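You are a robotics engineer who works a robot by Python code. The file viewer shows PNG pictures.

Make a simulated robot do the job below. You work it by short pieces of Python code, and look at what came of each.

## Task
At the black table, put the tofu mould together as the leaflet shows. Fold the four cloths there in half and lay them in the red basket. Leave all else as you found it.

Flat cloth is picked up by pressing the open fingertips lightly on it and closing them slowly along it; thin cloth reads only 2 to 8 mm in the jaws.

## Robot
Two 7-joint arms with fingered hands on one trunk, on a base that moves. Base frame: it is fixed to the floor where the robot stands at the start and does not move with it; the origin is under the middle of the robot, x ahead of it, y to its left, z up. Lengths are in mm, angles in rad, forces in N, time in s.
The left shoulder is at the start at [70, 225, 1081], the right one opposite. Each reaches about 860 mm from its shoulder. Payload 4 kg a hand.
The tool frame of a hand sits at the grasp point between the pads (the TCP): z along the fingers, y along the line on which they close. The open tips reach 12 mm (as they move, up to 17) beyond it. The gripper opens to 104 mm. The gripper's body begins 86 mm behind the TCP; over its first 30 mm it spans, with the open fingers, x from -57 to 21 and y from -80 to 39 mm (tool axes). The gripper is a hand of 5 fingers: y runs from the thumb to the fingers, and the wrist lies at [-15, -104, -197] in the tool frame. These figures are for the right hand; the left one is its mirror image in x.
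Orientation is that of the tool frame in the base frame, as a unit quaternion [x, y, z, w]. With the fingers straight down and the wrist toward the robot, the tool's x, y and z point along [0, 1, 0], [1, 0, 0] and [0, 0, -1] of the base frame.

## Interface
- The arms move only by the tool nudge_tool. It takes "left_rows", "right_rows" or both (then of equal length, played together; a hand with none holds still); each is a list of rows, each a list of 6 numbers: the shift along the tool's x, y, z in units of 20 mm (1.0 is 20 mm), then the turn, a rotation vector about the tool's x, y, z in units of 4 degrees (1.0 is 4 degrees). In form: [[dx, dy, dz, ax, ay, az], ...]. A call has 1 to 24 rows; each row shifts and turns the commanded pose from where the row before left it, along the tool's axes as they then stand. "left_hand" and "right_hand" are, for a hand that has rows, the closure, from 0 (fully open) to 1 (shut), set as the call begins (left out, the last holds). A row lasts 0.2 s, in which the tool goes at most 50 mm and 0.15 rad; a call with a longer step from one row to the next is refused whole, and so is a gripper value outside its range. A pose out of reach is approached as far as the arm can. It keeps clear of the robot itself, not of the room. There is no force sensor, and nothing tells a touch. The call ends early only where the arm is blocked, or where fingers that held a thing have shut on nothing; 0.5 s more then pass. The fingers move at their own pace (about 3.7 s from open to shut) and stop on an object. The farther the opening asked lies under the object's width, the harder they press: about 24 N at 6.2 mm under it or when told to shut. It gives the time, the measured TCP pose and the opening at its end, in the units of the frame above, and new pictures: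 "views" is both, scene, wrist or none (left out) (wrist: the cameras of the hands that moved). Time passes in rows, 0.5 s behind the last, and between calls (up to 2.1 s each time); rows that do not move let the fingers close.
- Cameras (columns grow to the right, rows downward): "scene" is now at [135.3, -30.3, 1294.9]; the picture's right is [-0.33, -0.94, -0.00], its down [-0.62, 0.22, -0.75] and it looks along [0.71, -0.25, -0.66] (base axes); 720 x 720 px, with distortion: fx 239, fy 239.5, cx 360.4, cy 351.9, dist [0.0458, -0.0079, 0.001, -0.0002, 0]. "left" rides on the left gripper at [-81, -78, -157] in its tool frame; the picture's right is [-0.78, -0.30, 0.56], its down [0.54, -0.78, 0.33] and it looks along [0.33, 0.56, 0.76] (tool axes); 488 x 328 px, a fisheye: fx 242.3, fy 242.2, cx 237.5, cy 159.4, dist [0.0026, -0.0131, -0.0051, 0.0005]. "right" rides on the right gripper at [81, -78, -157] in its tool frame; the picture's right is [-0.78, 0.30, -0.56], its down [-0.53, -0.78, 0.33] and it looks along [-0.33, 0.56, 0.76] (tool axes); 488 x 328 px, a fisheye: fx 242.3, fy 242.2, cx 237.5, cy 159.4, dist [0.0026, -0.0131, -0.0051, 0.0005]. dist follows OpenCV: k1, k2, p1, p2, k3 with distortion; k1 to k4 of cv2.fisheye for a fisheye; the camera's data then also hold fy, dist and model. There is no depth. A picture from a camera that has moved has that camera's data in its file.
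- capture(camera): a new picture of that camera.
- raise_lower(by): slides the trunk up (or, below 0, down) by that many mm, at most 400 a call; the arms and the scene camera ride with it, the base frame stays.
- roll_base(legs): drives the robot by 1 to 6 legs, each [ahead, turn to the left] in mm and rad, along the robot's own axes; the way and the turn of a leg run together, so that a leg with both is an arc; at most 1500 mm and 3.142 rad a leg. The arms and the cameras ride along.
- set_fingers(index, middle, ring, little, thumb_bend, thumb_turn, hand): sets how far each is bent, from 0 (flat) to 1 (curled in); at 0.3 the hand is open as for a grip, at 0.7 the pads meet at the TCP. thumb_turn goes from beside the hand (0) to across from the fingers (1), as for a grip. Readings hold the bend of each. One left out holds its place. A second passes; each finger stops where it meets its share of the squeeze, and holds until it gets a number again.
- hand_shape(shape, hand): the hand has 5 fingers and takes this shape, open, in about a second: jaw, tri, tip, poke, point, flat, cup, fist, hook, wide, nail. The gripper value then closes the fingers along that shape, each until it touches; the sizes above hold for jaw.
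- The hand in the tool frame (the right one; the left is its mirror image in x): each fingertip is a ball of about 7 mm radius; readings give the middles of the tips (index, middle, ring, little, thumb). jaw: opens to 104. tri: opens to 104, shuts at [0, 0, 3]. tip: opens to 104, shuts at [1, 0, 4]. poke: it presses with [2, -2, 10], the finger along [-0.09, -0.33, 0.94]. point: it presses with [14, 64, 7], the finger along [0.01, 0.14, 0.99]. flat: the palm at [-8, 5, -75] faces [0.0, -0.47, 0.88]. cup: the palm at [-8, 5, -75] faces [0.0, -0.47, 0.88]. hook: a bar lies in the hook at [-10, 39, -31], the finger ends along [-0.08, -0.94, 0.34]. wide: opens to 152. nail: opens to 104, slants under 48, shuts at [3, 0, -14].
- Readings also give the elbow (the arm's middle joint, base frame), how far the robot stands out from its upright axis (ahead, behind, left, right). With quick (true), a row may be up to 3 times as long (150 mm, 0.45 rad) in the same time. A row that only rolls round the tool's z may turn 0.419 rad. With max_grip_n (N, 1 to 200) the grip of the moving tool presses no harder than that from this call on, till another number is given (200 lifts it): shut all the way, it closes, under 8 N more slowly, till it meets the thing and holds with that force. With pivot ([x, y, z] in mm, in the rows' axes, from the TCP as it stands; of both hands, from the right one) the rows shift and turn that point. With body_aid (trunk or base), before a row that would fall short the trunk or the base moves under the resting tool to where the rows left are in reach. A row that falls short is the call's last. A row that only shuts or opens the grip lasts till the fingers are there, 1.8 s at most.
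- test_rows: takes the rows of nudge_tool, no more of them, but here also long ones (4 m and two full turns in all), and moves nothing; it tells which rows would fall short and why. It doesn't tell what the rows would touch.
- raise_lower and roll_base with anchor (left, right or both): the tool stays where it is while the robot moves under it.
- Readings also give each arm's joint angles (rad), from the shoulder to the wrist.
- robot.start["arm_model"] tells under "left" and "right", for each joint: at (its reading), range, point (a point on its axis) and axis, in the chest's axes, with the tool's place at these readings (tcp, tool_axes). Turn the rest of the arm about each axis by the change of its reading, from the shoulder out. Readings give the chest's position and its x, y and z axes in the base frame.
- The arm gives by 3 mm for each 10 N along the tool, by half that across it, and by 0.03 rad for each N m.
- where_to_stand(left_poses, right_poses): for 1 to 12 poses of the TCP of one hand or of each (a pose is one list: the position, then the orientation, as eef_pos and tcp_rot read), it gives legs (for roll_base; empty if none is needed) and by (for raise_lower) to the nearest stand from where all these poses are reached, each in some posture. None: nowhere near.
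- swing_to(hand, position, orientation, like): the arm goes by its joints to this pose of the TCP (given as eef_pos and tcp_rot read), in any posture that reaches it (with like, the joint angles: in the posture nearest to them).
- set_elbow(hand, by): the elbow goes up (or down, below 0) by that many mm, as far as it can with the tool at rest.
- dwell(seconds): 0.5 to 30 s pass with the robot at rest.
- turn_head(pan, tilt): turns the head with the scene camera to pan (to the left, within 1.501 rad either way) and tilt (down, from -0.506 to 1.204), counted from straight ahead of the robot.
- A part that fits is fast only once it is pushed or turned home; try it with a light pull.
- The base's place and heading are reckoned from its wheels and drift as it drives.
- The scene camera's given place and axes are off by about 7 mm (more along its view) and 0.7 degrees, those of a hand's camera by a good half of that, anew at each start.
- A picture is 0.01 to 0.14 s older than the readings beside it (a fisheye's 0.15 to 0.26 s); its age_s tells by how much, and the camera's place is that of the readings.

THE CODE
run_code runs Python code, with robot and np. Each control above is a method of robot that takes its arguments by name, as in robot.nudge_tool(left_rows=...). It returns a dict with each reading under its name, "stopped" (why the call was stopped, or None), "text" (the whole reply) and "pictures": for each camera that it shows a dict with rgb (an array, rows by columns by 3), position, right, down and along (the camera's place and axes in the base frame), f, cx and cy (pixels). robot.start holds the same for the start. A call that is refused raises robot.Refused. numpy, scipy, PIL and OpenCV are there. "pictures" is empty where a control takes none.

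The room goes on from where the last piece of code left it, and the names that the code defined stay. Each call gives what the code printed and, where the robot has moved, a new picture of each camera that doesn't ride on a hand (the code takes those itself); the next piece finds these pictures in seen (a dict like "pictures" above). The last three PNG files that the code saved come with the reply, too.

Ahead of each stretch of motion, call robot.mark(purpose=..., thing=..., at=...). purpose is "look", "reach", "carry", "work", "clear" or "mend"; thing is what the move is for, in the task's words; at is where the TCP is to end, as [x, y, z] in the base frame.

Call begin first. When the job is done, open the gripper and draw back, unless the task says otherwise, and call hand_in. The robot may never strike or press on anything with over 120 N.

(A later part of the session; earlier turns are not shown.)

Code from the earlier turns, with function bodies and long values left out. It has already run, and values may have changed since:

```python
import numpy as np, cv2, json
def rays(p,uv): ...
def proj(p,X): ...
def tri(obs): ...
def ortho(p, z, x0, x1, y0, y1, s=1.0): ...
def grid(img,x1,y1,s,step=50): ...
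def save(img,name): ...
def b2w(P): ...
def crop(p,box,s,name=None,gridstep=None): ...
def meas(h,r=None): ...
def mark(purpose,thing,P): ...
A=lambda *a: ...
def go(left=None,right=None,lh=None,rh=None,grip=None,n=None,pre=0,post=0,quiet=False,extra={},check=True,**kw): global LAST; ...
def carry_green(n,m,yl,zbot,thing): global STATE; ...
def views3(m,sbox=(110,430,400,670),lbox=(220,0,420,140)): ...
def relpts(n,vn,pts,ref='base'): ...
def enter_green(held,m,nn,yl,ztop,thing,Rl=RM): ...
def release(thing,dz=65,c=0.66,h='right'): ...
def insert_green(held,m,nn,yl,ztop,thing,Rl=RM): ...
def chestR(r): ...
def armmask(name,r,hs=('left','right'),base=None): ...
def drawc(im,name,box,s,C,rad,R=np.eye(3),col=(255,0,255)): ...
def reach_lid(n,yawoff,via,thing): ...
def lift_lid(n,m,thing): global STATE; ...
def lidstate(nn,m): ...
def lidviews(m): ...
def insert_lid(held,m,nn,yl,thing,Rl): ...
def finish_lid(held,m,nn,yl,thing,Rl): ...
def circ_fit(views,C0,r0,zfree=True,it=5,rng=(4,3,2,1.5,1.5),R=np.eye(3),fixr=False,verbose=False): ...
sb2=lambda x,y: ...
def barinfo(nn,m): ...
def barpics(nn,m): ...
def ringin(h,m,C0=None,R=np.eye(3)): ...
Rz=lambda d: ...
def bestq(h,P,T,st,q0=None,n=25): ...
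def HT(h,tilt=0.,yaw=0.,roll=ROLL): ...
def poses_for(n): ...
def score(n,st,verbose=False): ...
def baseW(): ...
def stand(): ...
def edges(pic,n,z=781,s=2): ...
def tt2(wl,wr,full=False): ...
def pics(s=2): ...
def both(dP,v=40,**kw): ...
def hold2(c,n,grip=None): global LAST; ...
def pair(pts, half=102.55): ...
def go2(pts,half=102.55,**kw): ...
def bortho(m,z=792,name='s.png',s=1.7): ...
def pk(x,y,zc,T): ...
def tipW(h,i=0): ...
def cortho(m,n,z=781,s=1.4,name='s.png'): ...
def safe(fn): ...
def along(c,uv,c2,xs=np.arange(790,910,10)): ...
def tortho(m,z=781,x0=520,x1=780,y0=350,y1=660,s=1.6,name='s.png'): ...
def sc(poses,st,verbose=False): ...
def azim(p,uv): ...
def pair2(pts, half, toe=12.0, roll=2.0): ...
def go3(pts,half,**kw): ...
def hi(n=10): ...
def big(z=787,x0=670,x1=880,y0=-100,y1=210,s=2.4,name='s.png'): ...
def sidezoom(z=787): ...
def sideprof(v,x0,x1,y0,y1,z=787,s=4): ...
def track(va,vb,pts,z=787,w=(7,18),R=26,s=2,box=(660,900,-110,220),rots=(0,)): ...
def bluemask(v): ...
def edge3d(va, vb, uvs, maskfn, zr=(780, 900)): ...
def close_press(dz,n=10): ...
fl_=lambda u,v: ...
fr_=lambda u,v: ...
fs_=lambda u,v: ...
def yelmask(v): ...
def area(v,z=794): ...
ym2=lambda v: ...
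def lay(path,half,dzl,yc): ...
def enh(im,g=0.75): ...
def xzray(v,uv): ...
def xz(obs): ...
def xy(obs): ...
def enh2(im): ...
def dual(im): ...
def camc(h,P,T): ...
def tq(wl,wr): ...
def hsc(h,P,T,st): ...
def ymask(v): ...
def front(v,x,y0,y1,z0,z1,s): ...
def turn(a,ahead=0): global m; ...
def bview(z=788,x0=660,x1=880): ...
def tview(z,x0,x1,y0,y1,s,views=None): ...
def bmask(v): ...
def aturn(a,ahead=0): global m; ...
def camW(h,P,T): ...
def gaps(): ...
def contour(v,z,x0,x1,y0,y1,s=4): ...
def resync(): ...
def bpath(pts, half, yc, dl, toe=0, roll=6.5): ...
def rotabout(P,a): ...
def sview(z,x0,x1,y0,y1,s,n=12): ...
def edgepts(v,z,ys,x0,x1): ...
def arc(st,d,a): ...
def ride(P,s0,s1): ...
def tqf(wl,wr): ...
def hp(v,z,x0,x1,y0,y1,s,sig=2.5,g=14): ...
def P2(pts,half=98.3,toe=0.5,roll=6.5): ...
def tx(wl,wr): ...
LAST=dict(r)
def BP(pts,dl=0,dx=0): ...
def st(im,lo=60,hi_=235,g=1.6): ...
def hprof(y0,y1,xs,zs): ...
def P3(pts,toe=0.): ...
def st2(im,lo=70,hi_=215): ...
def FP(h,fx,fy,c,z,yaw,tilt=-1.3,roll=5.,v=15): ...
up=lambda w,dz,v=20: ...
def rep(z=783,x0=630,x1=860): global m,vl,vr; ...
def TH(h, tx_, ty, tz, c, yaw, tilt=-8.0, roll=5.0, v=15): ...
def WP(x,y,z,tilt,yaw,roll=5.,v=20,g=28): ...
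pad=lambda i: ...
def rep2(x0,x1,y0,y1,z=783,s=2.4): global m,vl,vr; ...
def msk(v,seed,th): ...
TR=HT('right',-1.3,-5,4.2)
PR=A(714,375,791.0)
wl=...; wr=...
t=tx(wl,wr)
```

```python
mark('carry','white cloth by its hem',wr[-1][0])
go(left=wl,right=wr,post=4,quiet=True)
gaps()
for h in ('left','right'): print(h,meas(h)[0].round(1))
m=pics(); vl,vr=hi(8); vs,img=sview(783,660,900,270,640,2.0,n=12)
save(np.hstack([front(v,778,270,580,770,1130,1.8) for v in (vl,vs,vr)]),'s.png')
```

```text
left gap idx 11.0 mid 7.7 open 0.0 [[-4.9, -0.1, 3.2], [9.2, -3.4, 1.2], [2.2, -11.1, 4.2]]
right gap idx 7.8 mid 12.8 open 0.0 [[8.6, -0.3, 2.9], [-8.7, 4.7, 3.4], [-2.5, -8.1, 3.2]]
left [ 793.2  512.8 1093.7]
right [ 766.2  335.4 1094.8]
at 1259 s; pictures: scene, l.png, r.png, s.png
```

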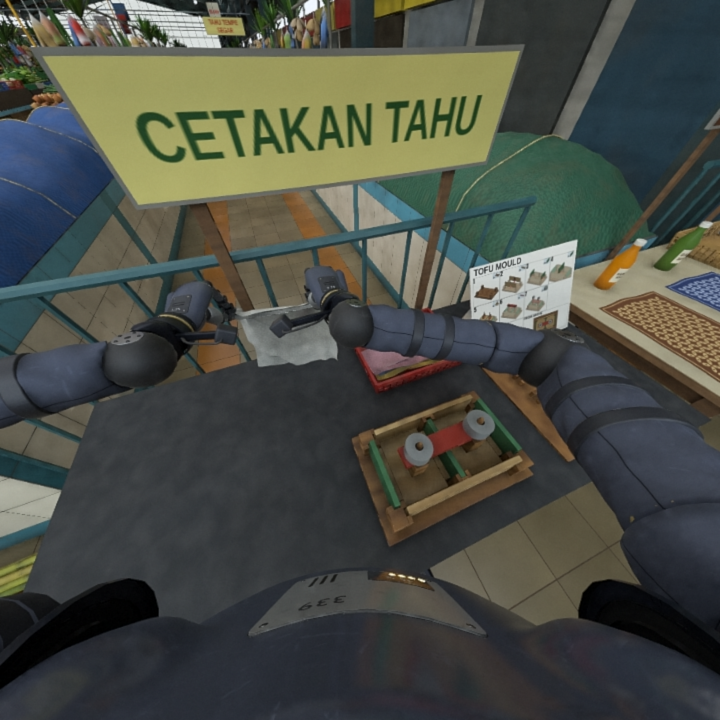

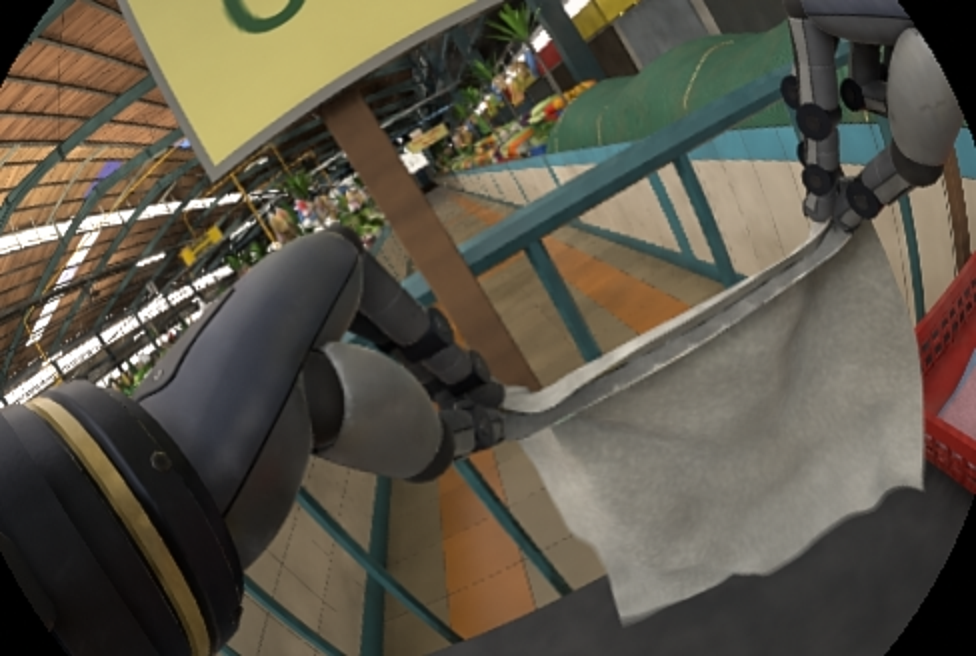

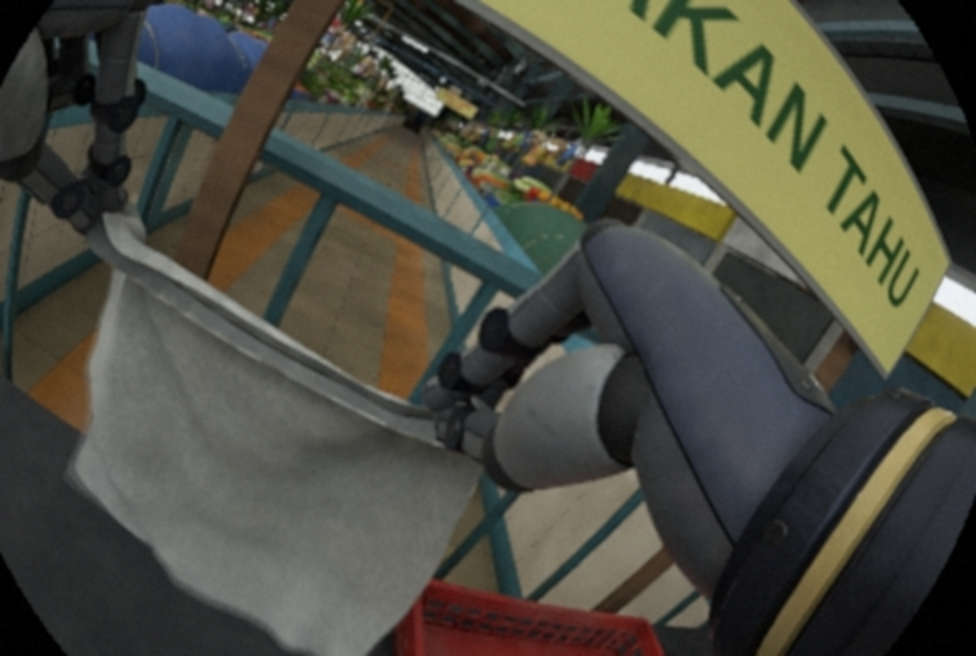

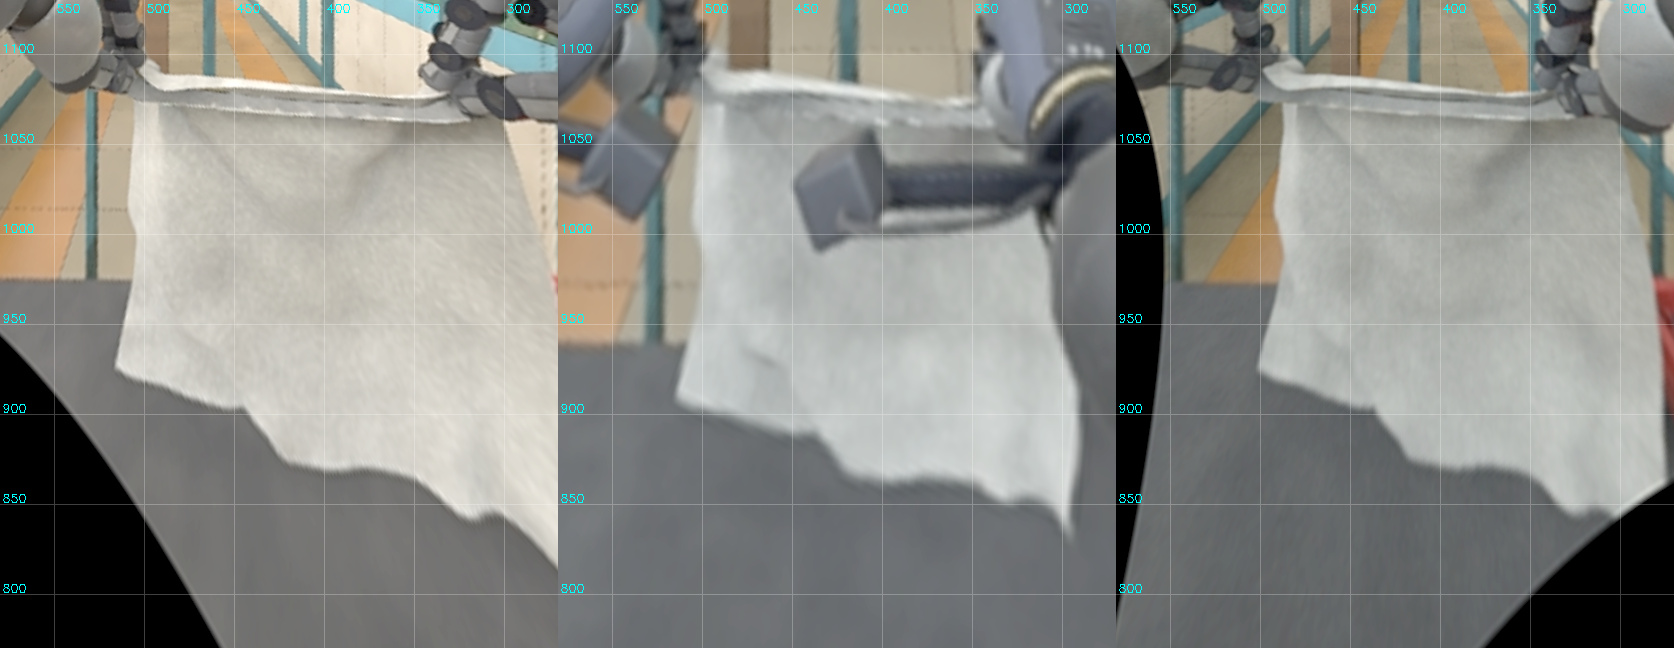

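```python
def fpt(v,x,y,z): return proj(v,A(x,y,z))[0]
def t3(obs):
    X,e=tri([(v,fpt(v,778,y,z)) for v,y,z in obs]); print(X.round(1),[x.tolist() for x in e]); return X
t3([(vl,516.5,924.5),(vs,514,907),(vr,501.5,922.5)])
X,e=tri([(vl,np.array([462.,245.])),(vs,fpt(vs,778,296,832))]); print(X.round(1),e)
t3([(vl,443,903),(vs,436,889),(vr,436,902)])
t3([(vl,421,873),(vs,419,866),(vr,417,874)])
t3([(vl,318,841),(vs,333,850),(vr,327,844)])
t3([(vl,509,1012),(vs,505,1009),(vr,493,1012)])
vl,vr=hi(16)
save(enh(crop(vl,(200,70,470,260),4.4),0.8),'l.png'); save(enh(crop(vr,(10,70,290,260),4.4),0.8),'r.png')
save(enh(crop(vs,(200,270,360,380),8),0.8),'s.png')
```

```text
[816.1 523.6 865.1] [[0.1, 0.0], [0.0, 0.0], [0.0, -0.1]]
[738.9 304.4 880.2] [array([-0. , -0.5]), array([-0.1,  0.2])]
[797.9 438.4 868.2] [[-0.3, 0.7], [-0.4, -0.3], [0.9, 0.9]]
[786.6 418.2 857. ] [[-0.4, 0.3], [0.3, -0.3], [-0.5, 0.3]]
[763.4 333.7 870.4] [[-0.3, 0.6], [0.3, -0.7], [-0.6, 0.7]]
[817.7 514.4 972.9] [[-0.2, -0.7], [0.1, 0.3], [-0.2, -0.1]]
at 1259 s; pictures: l.png, r.png, s.png
```

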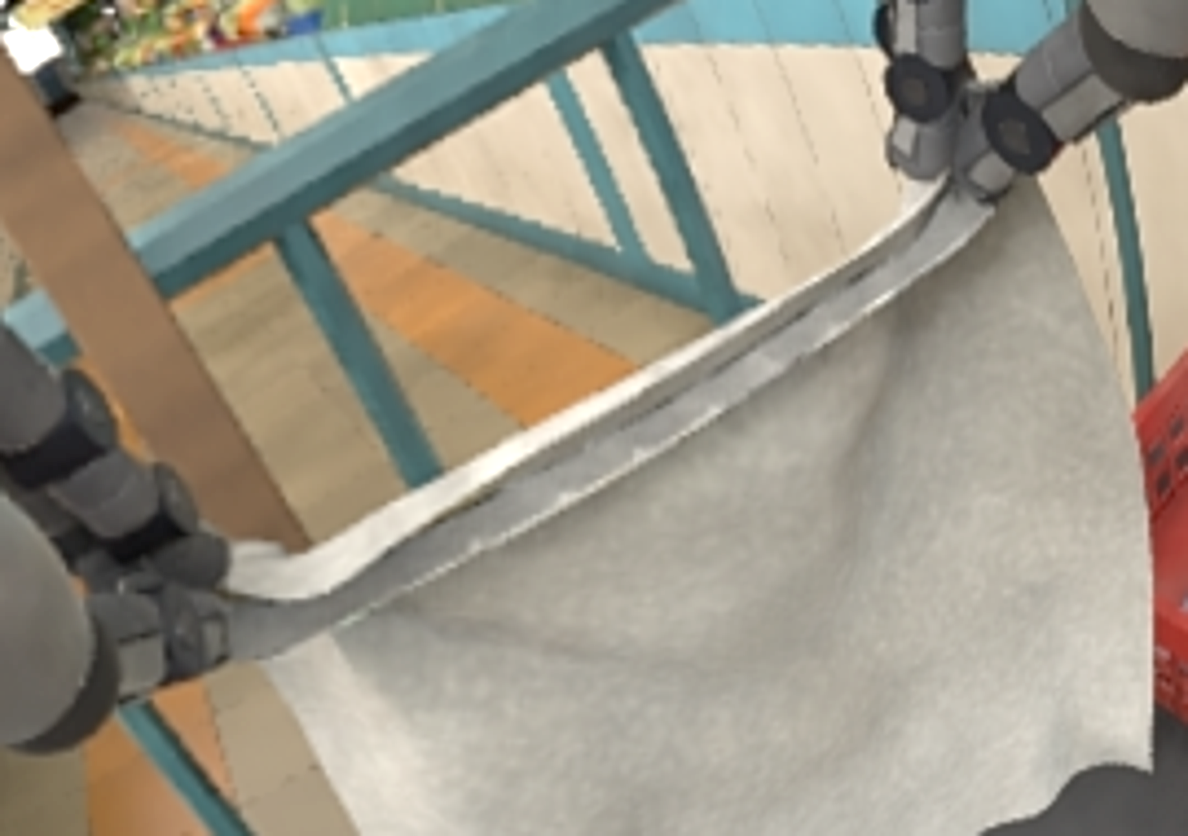

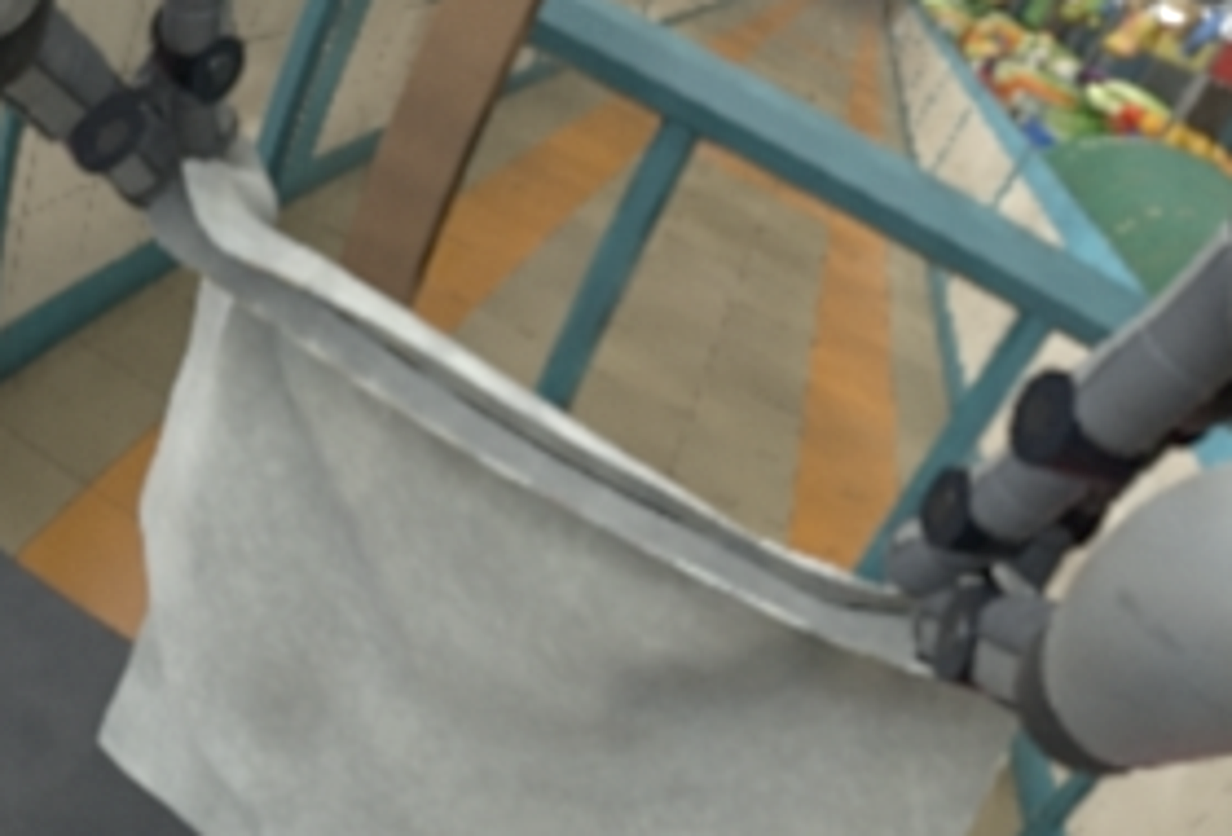

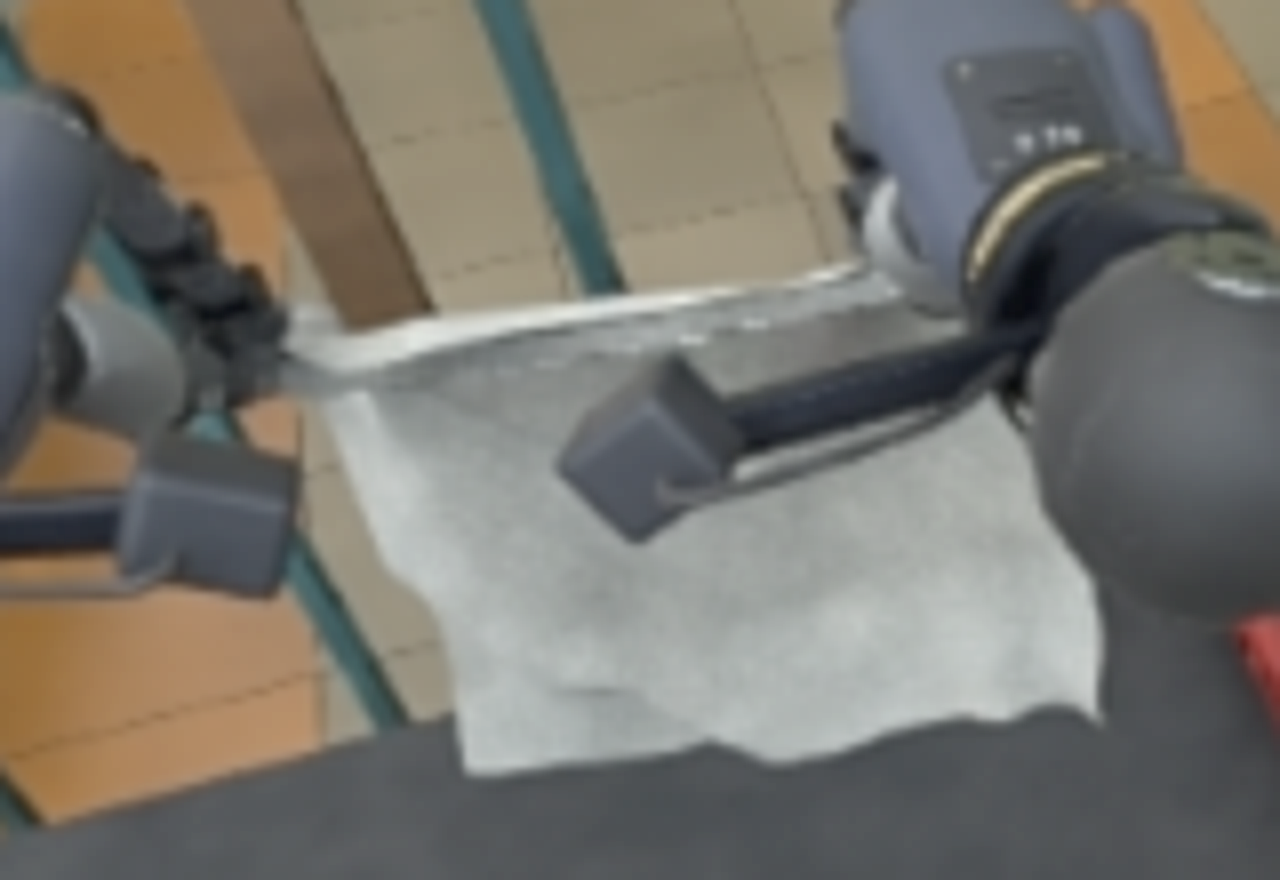

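```python
wl,wr=P3([(765,330,1105,-39,-8,89,9.5,26),(720,170,1105,-38,-4,89,9.5,28),(694,85,1095,-36,1,89,9.5,20),(690,73,1080,-35,2,89,9.5,10)],toe=2)
for a,b in zip(wl,wr): print(np.linalg.norm(camW('left',a[0],a[1])-camW('right',b[0],b[1])).round(1),a[0].round(),b[0].round())
t=tx(wl,wr); print(t)
# dry check of the whole fold
fl,fr=P3([(700,73,1035,-33,2,89,9.5,12),(735,73,1015,-31,1,89,9.5,14),(775,73,995,-29,0,89,9.5,14),(815,73,965,-27,0,89,9.5,14),(840,73,925,-25,0,89,9.5,14),(825,73,885,-21,0,89,9.5,12),(795,73,850,-16,0,89,9.5,12),(765,73,822,-12,0,89,9.5,10)],toe=2)
print(tqf(wl+fl,wr+fr))
```

```text
81.7 [ 777.  418. 1105.] [ 753.  242. 1105.]
81.6 [ 726.  259. 1105.] [ 714.   81. 1105.]
81.4 [ 692.  174. 1095.] [ 696.   -4. 1095.]
81.3 [ 687.  162. 1080.] [ 693.  -16. 1080.]
exact N=18 every row is in reach
every row is in reach
at 1259 s; pictures: scene
```

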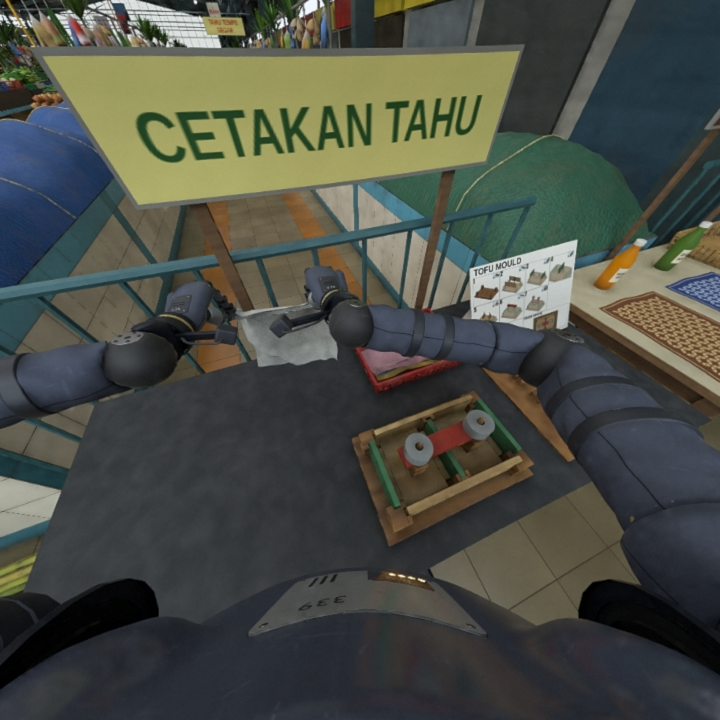

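```python
mark('carry','white cloth to the red basket',wr[-1][0])
go(left=wl,right=wr,post=3,quiet=True)
gaps()
for h in ('left','right'): print(h,meas(h)[0].round(1),b2w(LAST[h+'_elbow']).round())
m=pics(); vl,vr=hi(8); vs,img=sview(805,620,900,-120,250,2.6,n=12)
save(np.hstack([front(v,695,-100,230,780,1120,1.7) for v in (vl,vs,vr)]),'s.png')
```

```text
left gap idx 11.0 mid 7.4 open 0.0 [[-4.9, -0.1, 3.2], [9.0, -3.7, 0.4], [2.2, -11.1, 4.2]]
right gap idx 7.8 mid 12.8 open 0.0 [[8.6, -0.3, 2.9], [-8.7, 4.7, 3.4], [-2.5, -8.1, 3.2]]
left [ 688.   159.8 1081. ] [ 623.  487. 1221.]
right [ 691.2  -16.4 1080.3] [ 206. -112. 1276.]
at 1263 s; pictures: scene, l.png, r.png, s.png
```

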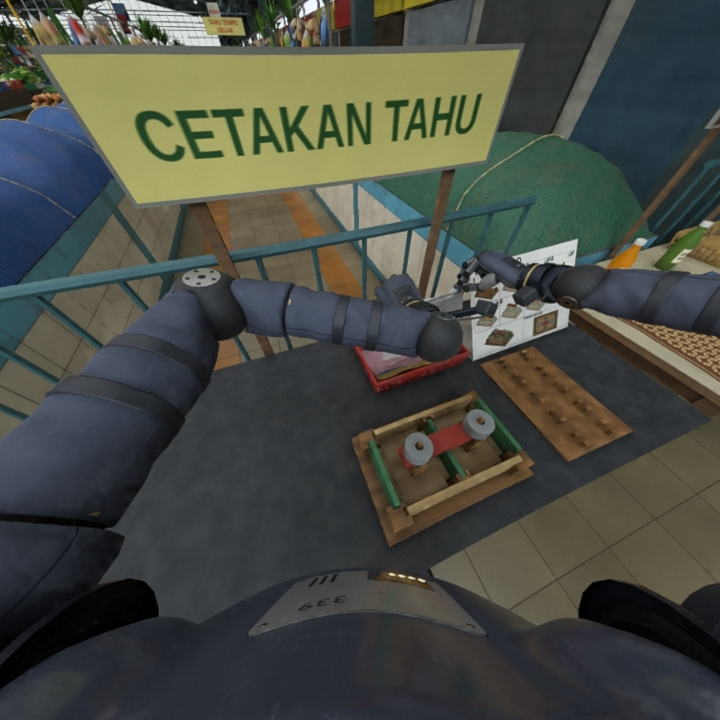

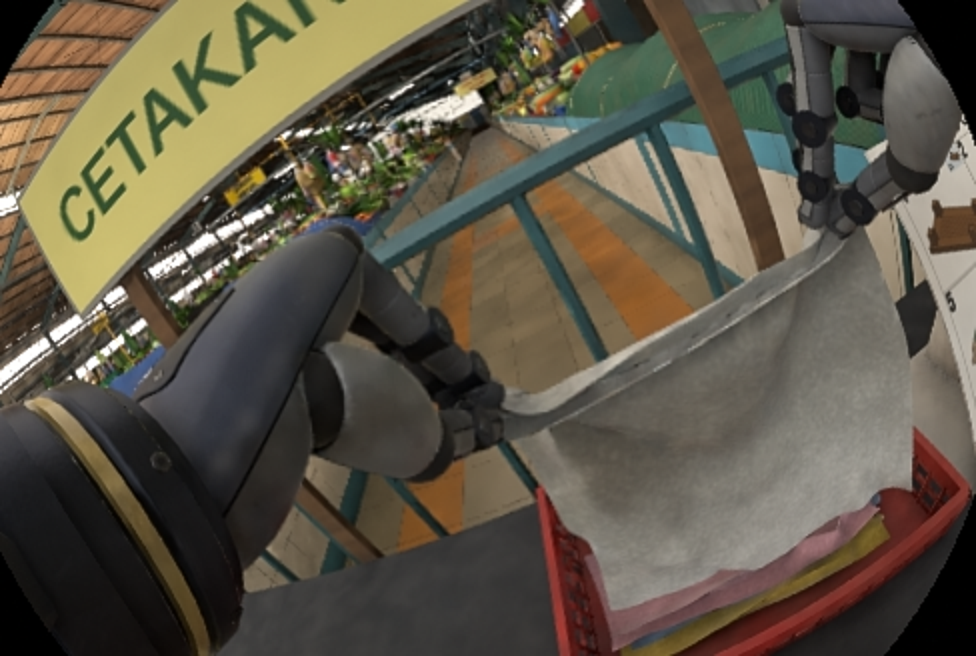

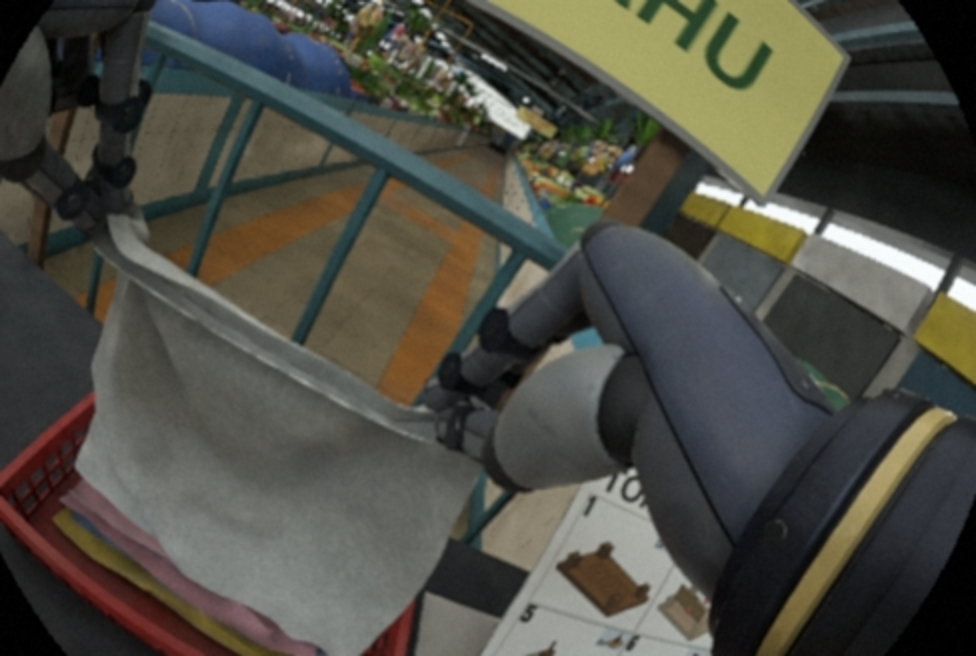

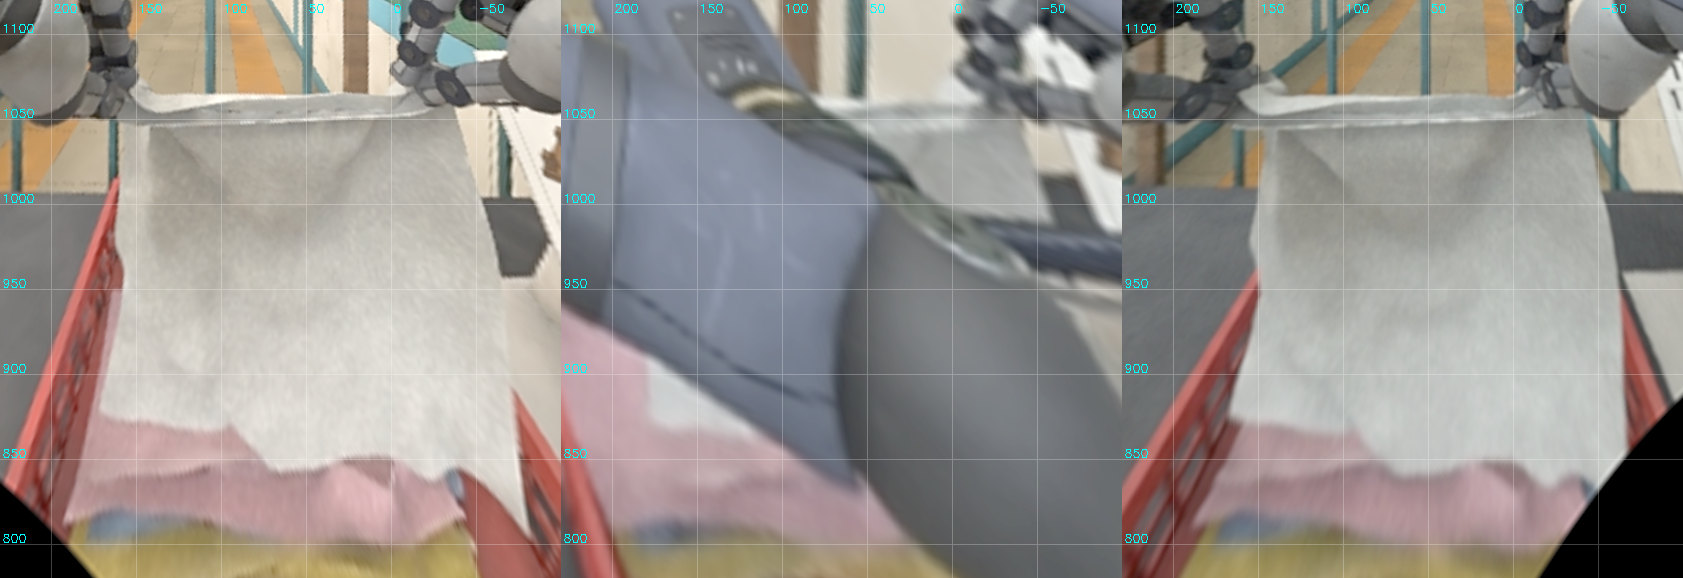

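```python
def t3(obs,x=695):
    X,e=tri([(v,fpt(v,x,y,z)) for v,y,z in obs]); print(X.round(1),[q.tolist() for q in e]); return X
t3([(vl,171,877),(vs,178,870),(vr,167,874)])
t3([(vl,68,843),(vr,68,841)])
t3([(vl,-29,835),(vr,-25,832)])
# bottom-right corner: on the ray, at the hanging height
d=rays(vl,[fpt(vl,695,-79,806)])[0]; 
for z in (855,865): print((vl['position']+d*(z-vl['position'][2])/d[2]).round(1))
tview(805,620,780,-120,250,2.3)
```

```text
[703.3 174.2 860. ] [[0.6, 0.8], [-0.2, -0.3], [0.0, -0.3]]
[694.9  67.9 842.3] [[0.1, 0.3], [0.1, -0.3]]
[685.7 -22.2 852.1] [[0.1, 0.2], [0.1, -0.3]]
[671.9 -54.4 855. ]
[667.1 -49.4 865. ]
at 1263 s; pictures: s.png
```

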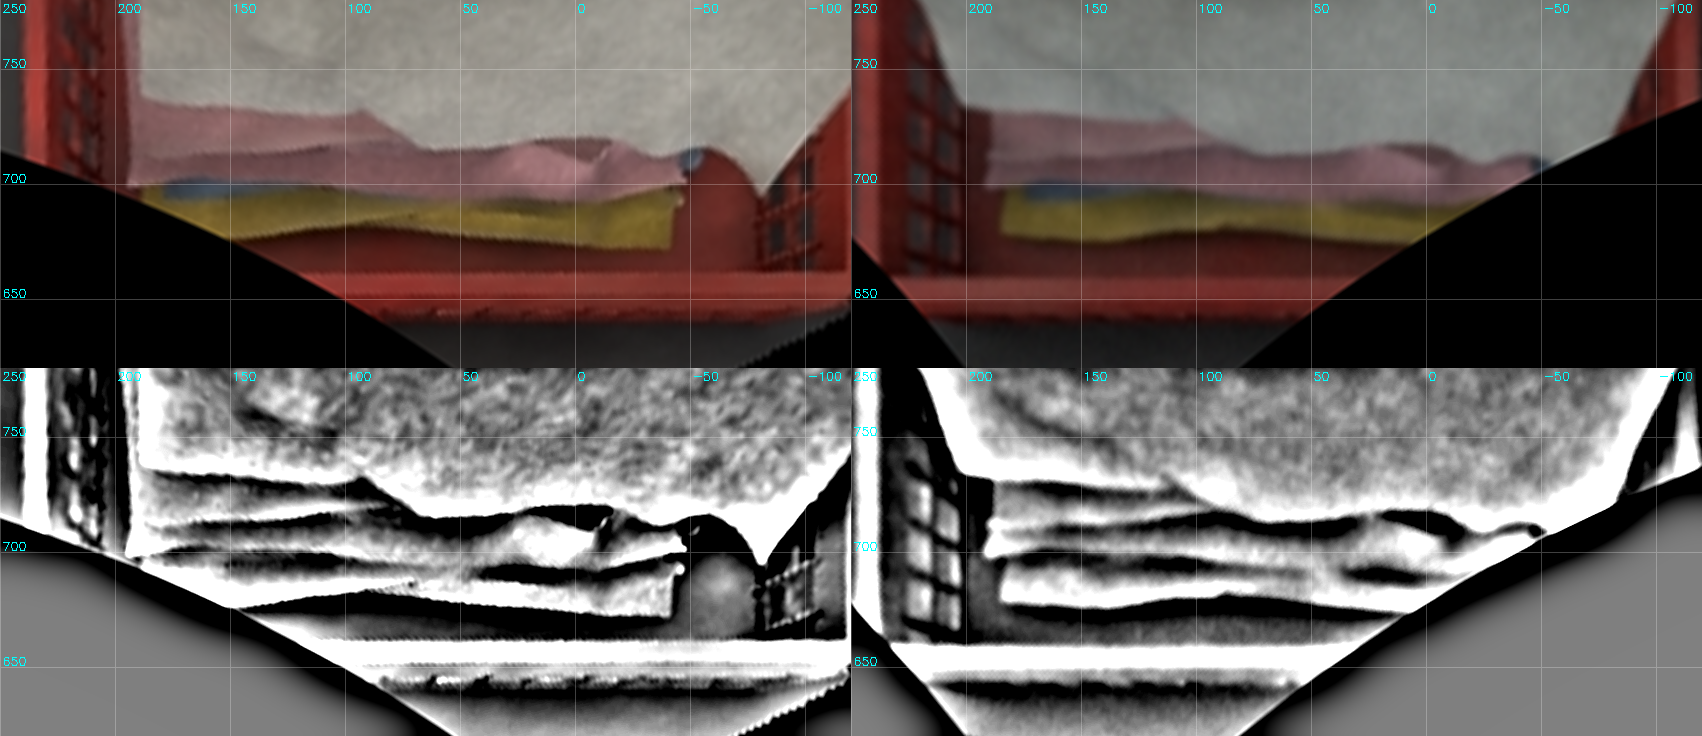

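```python
vl,vr=hi(30)
def fr2(v,x,y0,y1,z0,z1,s):
    ys=np.arange(y1,y0,-1/s); zs=np.arange(z1,z0,-1/s); Z,Y=np.meshgrid(zs,ys,indexing='ij')
    uv=proj(v,np.c_[np.full(Y.size,x),Y.ravel(),Z.ravel()]).reshape(Y.shape+(2,)).astype(np.float32)
    im=cv2.remap(v['rgb'],uv[...,0],uv[...,1],cv2.INTER_CUBIC)
    g=im.astype(np.float32).mean(2); c=g[int(20*s):int(110*s),int(60*s):int(200*s)]
    g=np.clip((g-c.mean())*5+140,0,255).astype(np.uint8)
    return np.vstack([grid(enh(im,0.6),z1,y1,s),grid(np.repeat(g[...,None],3,2),z1,y1,s)])
save(np.hstack([fr2(v,700,-70,200,820,1000,3.2) for v in (vl,vr)]),'s.png')
save(enh(crop(vl,(230,90,460,240),5.2),0.8),'l.png'); save(enh(crop(vr,(30,90,270,250),5.2),0.8),'r.png')
```

```text
at 1263 s; pictures: s.png, l.png, r.png
```

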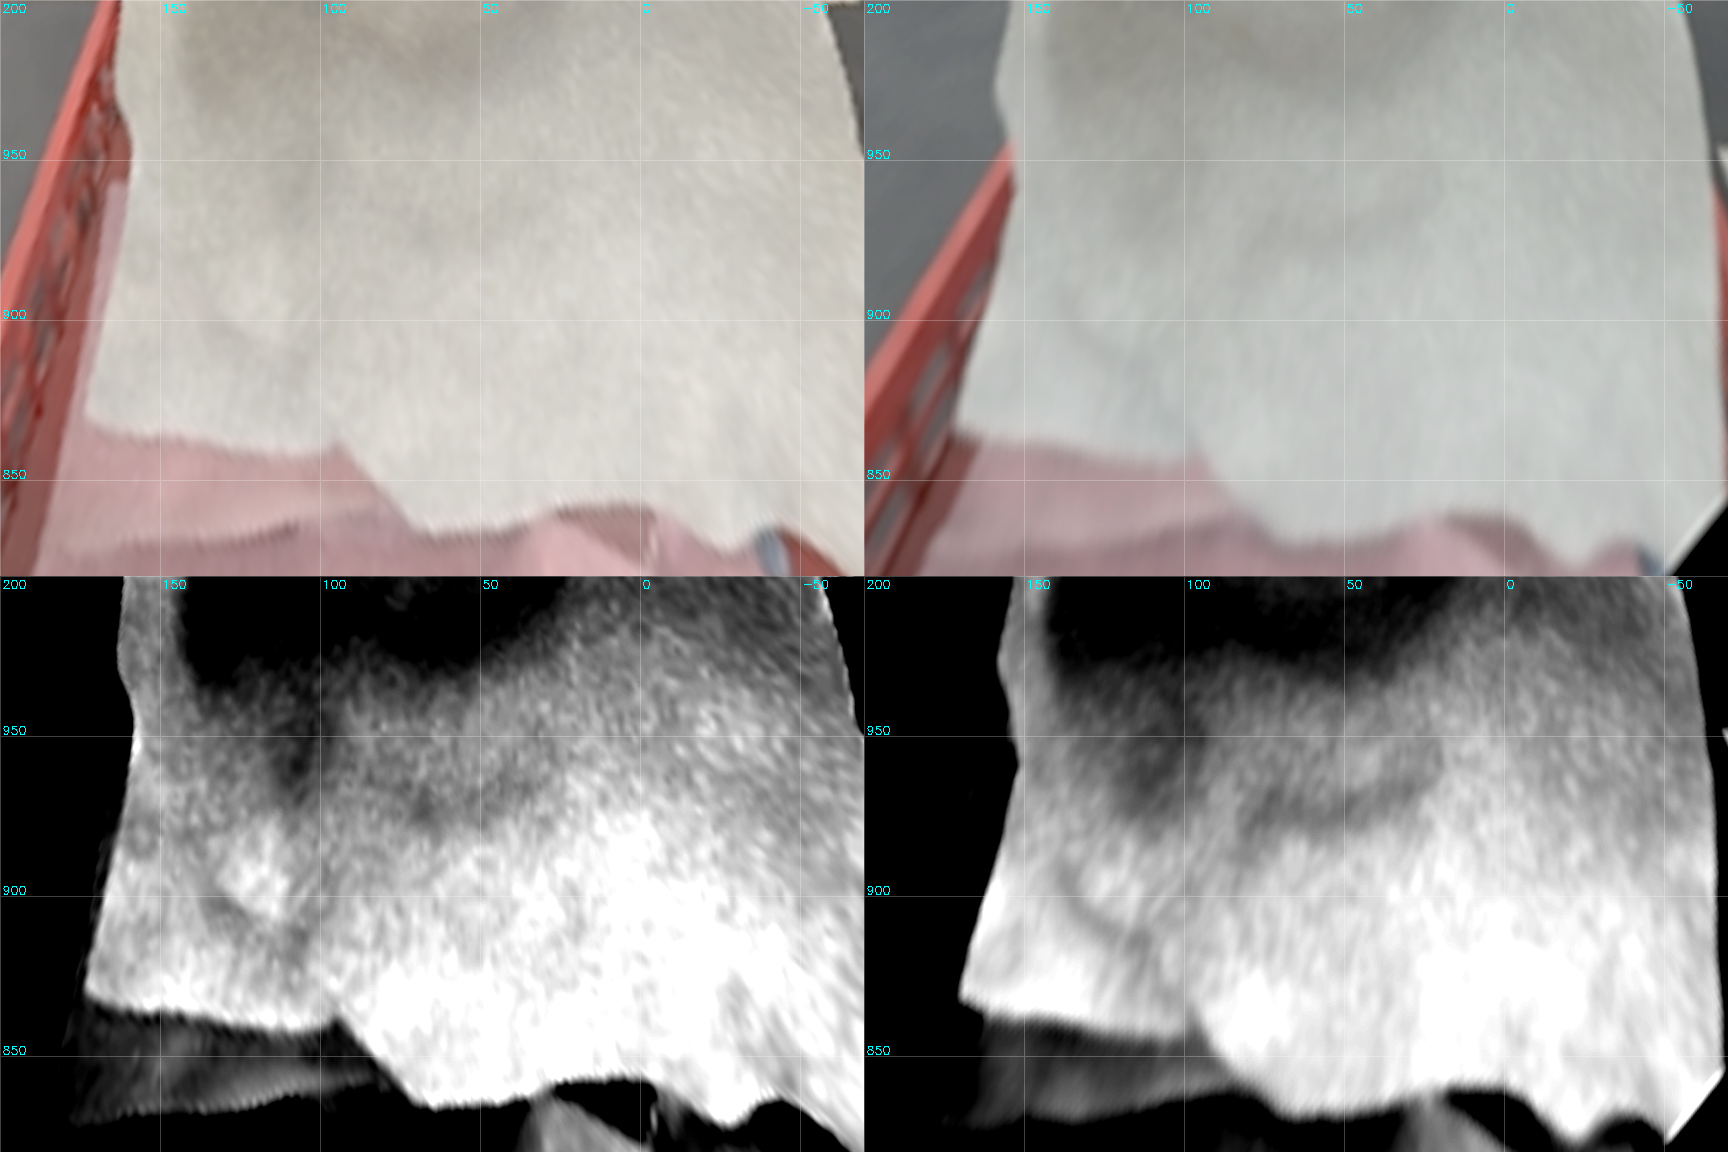

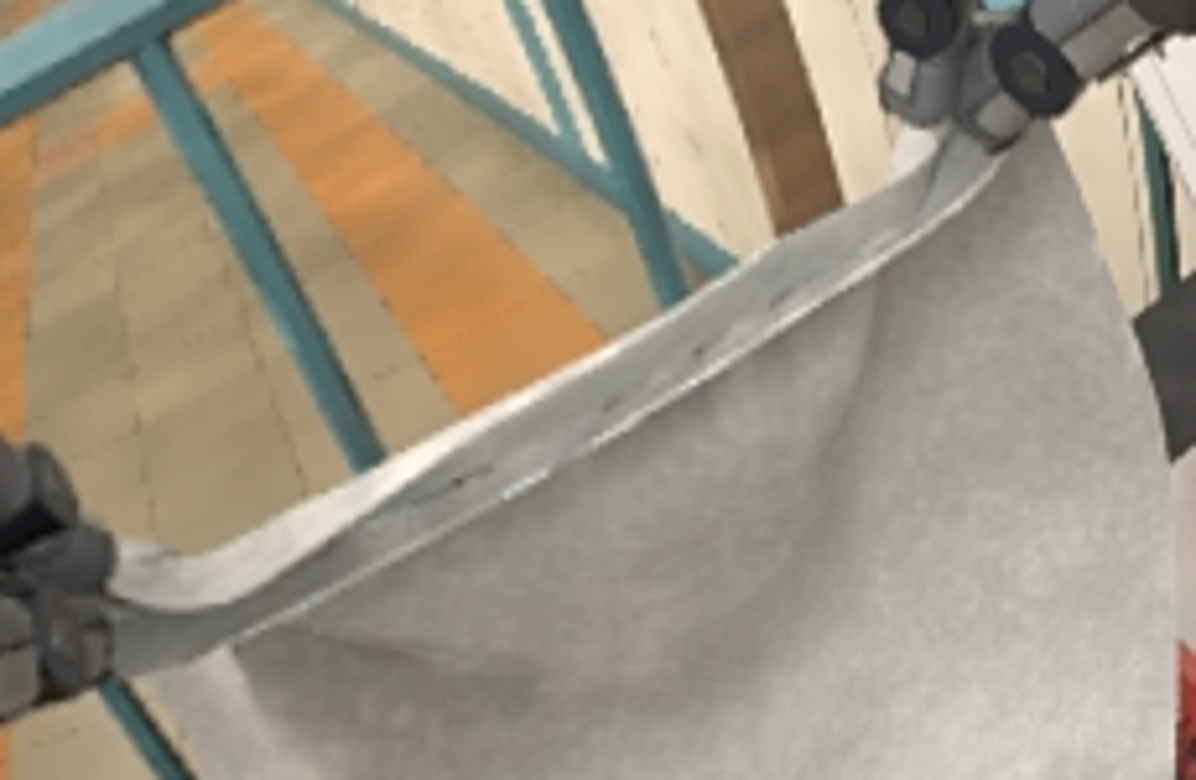

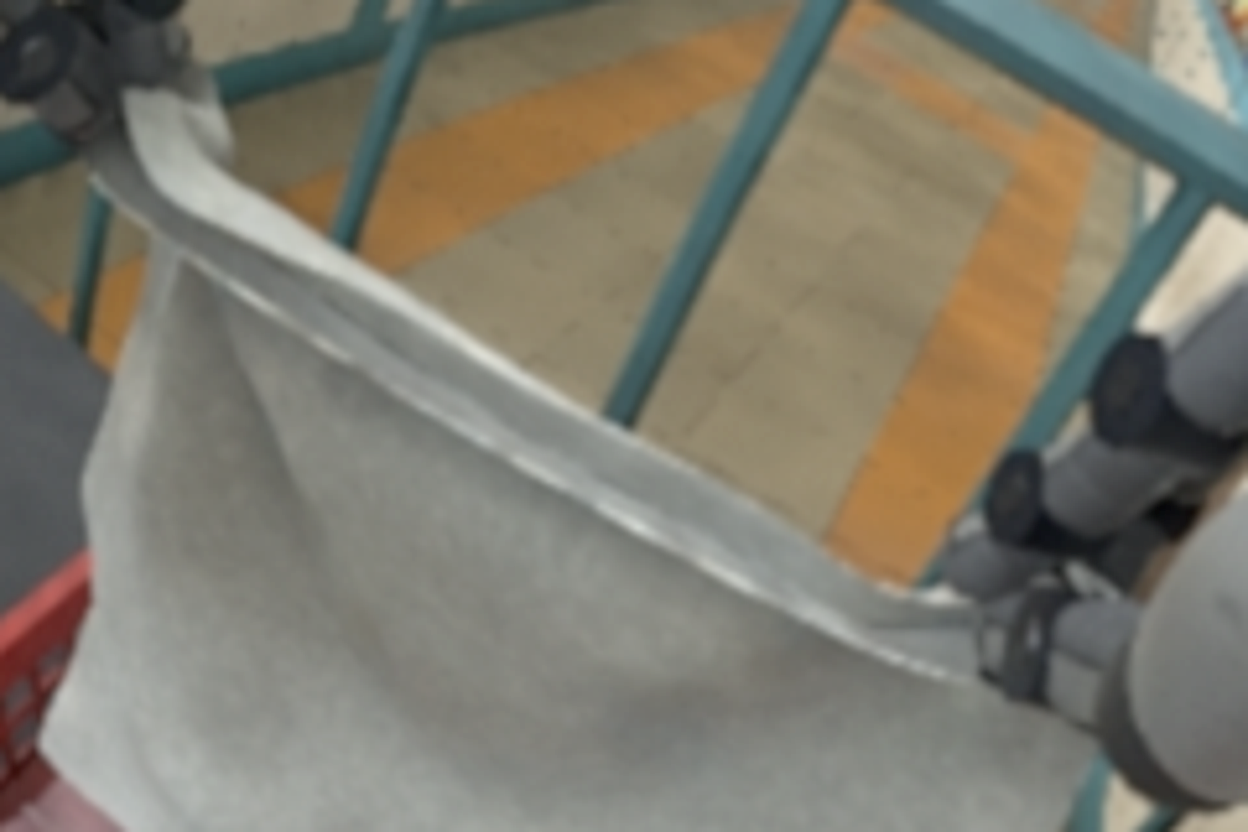

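```python
wl,wr=P3([(718,73,1047,-33,2,89,9.5,14),(754,73,1026,-30,1,89,9.5,14),(792,73,1003,-26,0,89,9.5,14),(824,73,970,-23,0,89,9.5,14),(842,73,938,-22,0,89,9.5,12)],toe=2)
t=tx(wl,wr); print(t)
if 'every' in t:
    mark('work','fold the white cloth in half, in the basket',wr[-1][0])
    go(left=wl,right=wr,post=2,quiet=True)
    gaps()
    for h in ('left','right'): print(h,meas(h)[0].round(1),b2w(LAST[h+'_elbow']).round())
    m=pics(); vl,vr=hi(10); vs,img=sview(805,620,900,-120,250,2.0,n=12)
    save(np.hstack([grid(ortho(v,805,640,900,-100,230,1.8),900,230,1.8) for v in (vl,vs,vr)]),'s.png')
```

```text
exact N=17 every row is in reach
left gap idx 10.9 mid 7.4 open 0.0 [[-4.9, -0.1, 3.2], [9.2, -3.6, 1.5], [2.7, -11.0, 4.1]]
right gap idx 7.8 mid 12.8 open 0.0 [[8.6, -0.3, 2.9], [-8.7, 4.7, 3.4], [-2.5, -8.1, 3.2]]
left [843.2 159.4 939. ] [ 623.  508. 1157.]
right [840.7 -16.9 939.1] [ 409.   -4. 1228.]
at 1267 s; pictures: scene, l.png, r.png, s.png
```

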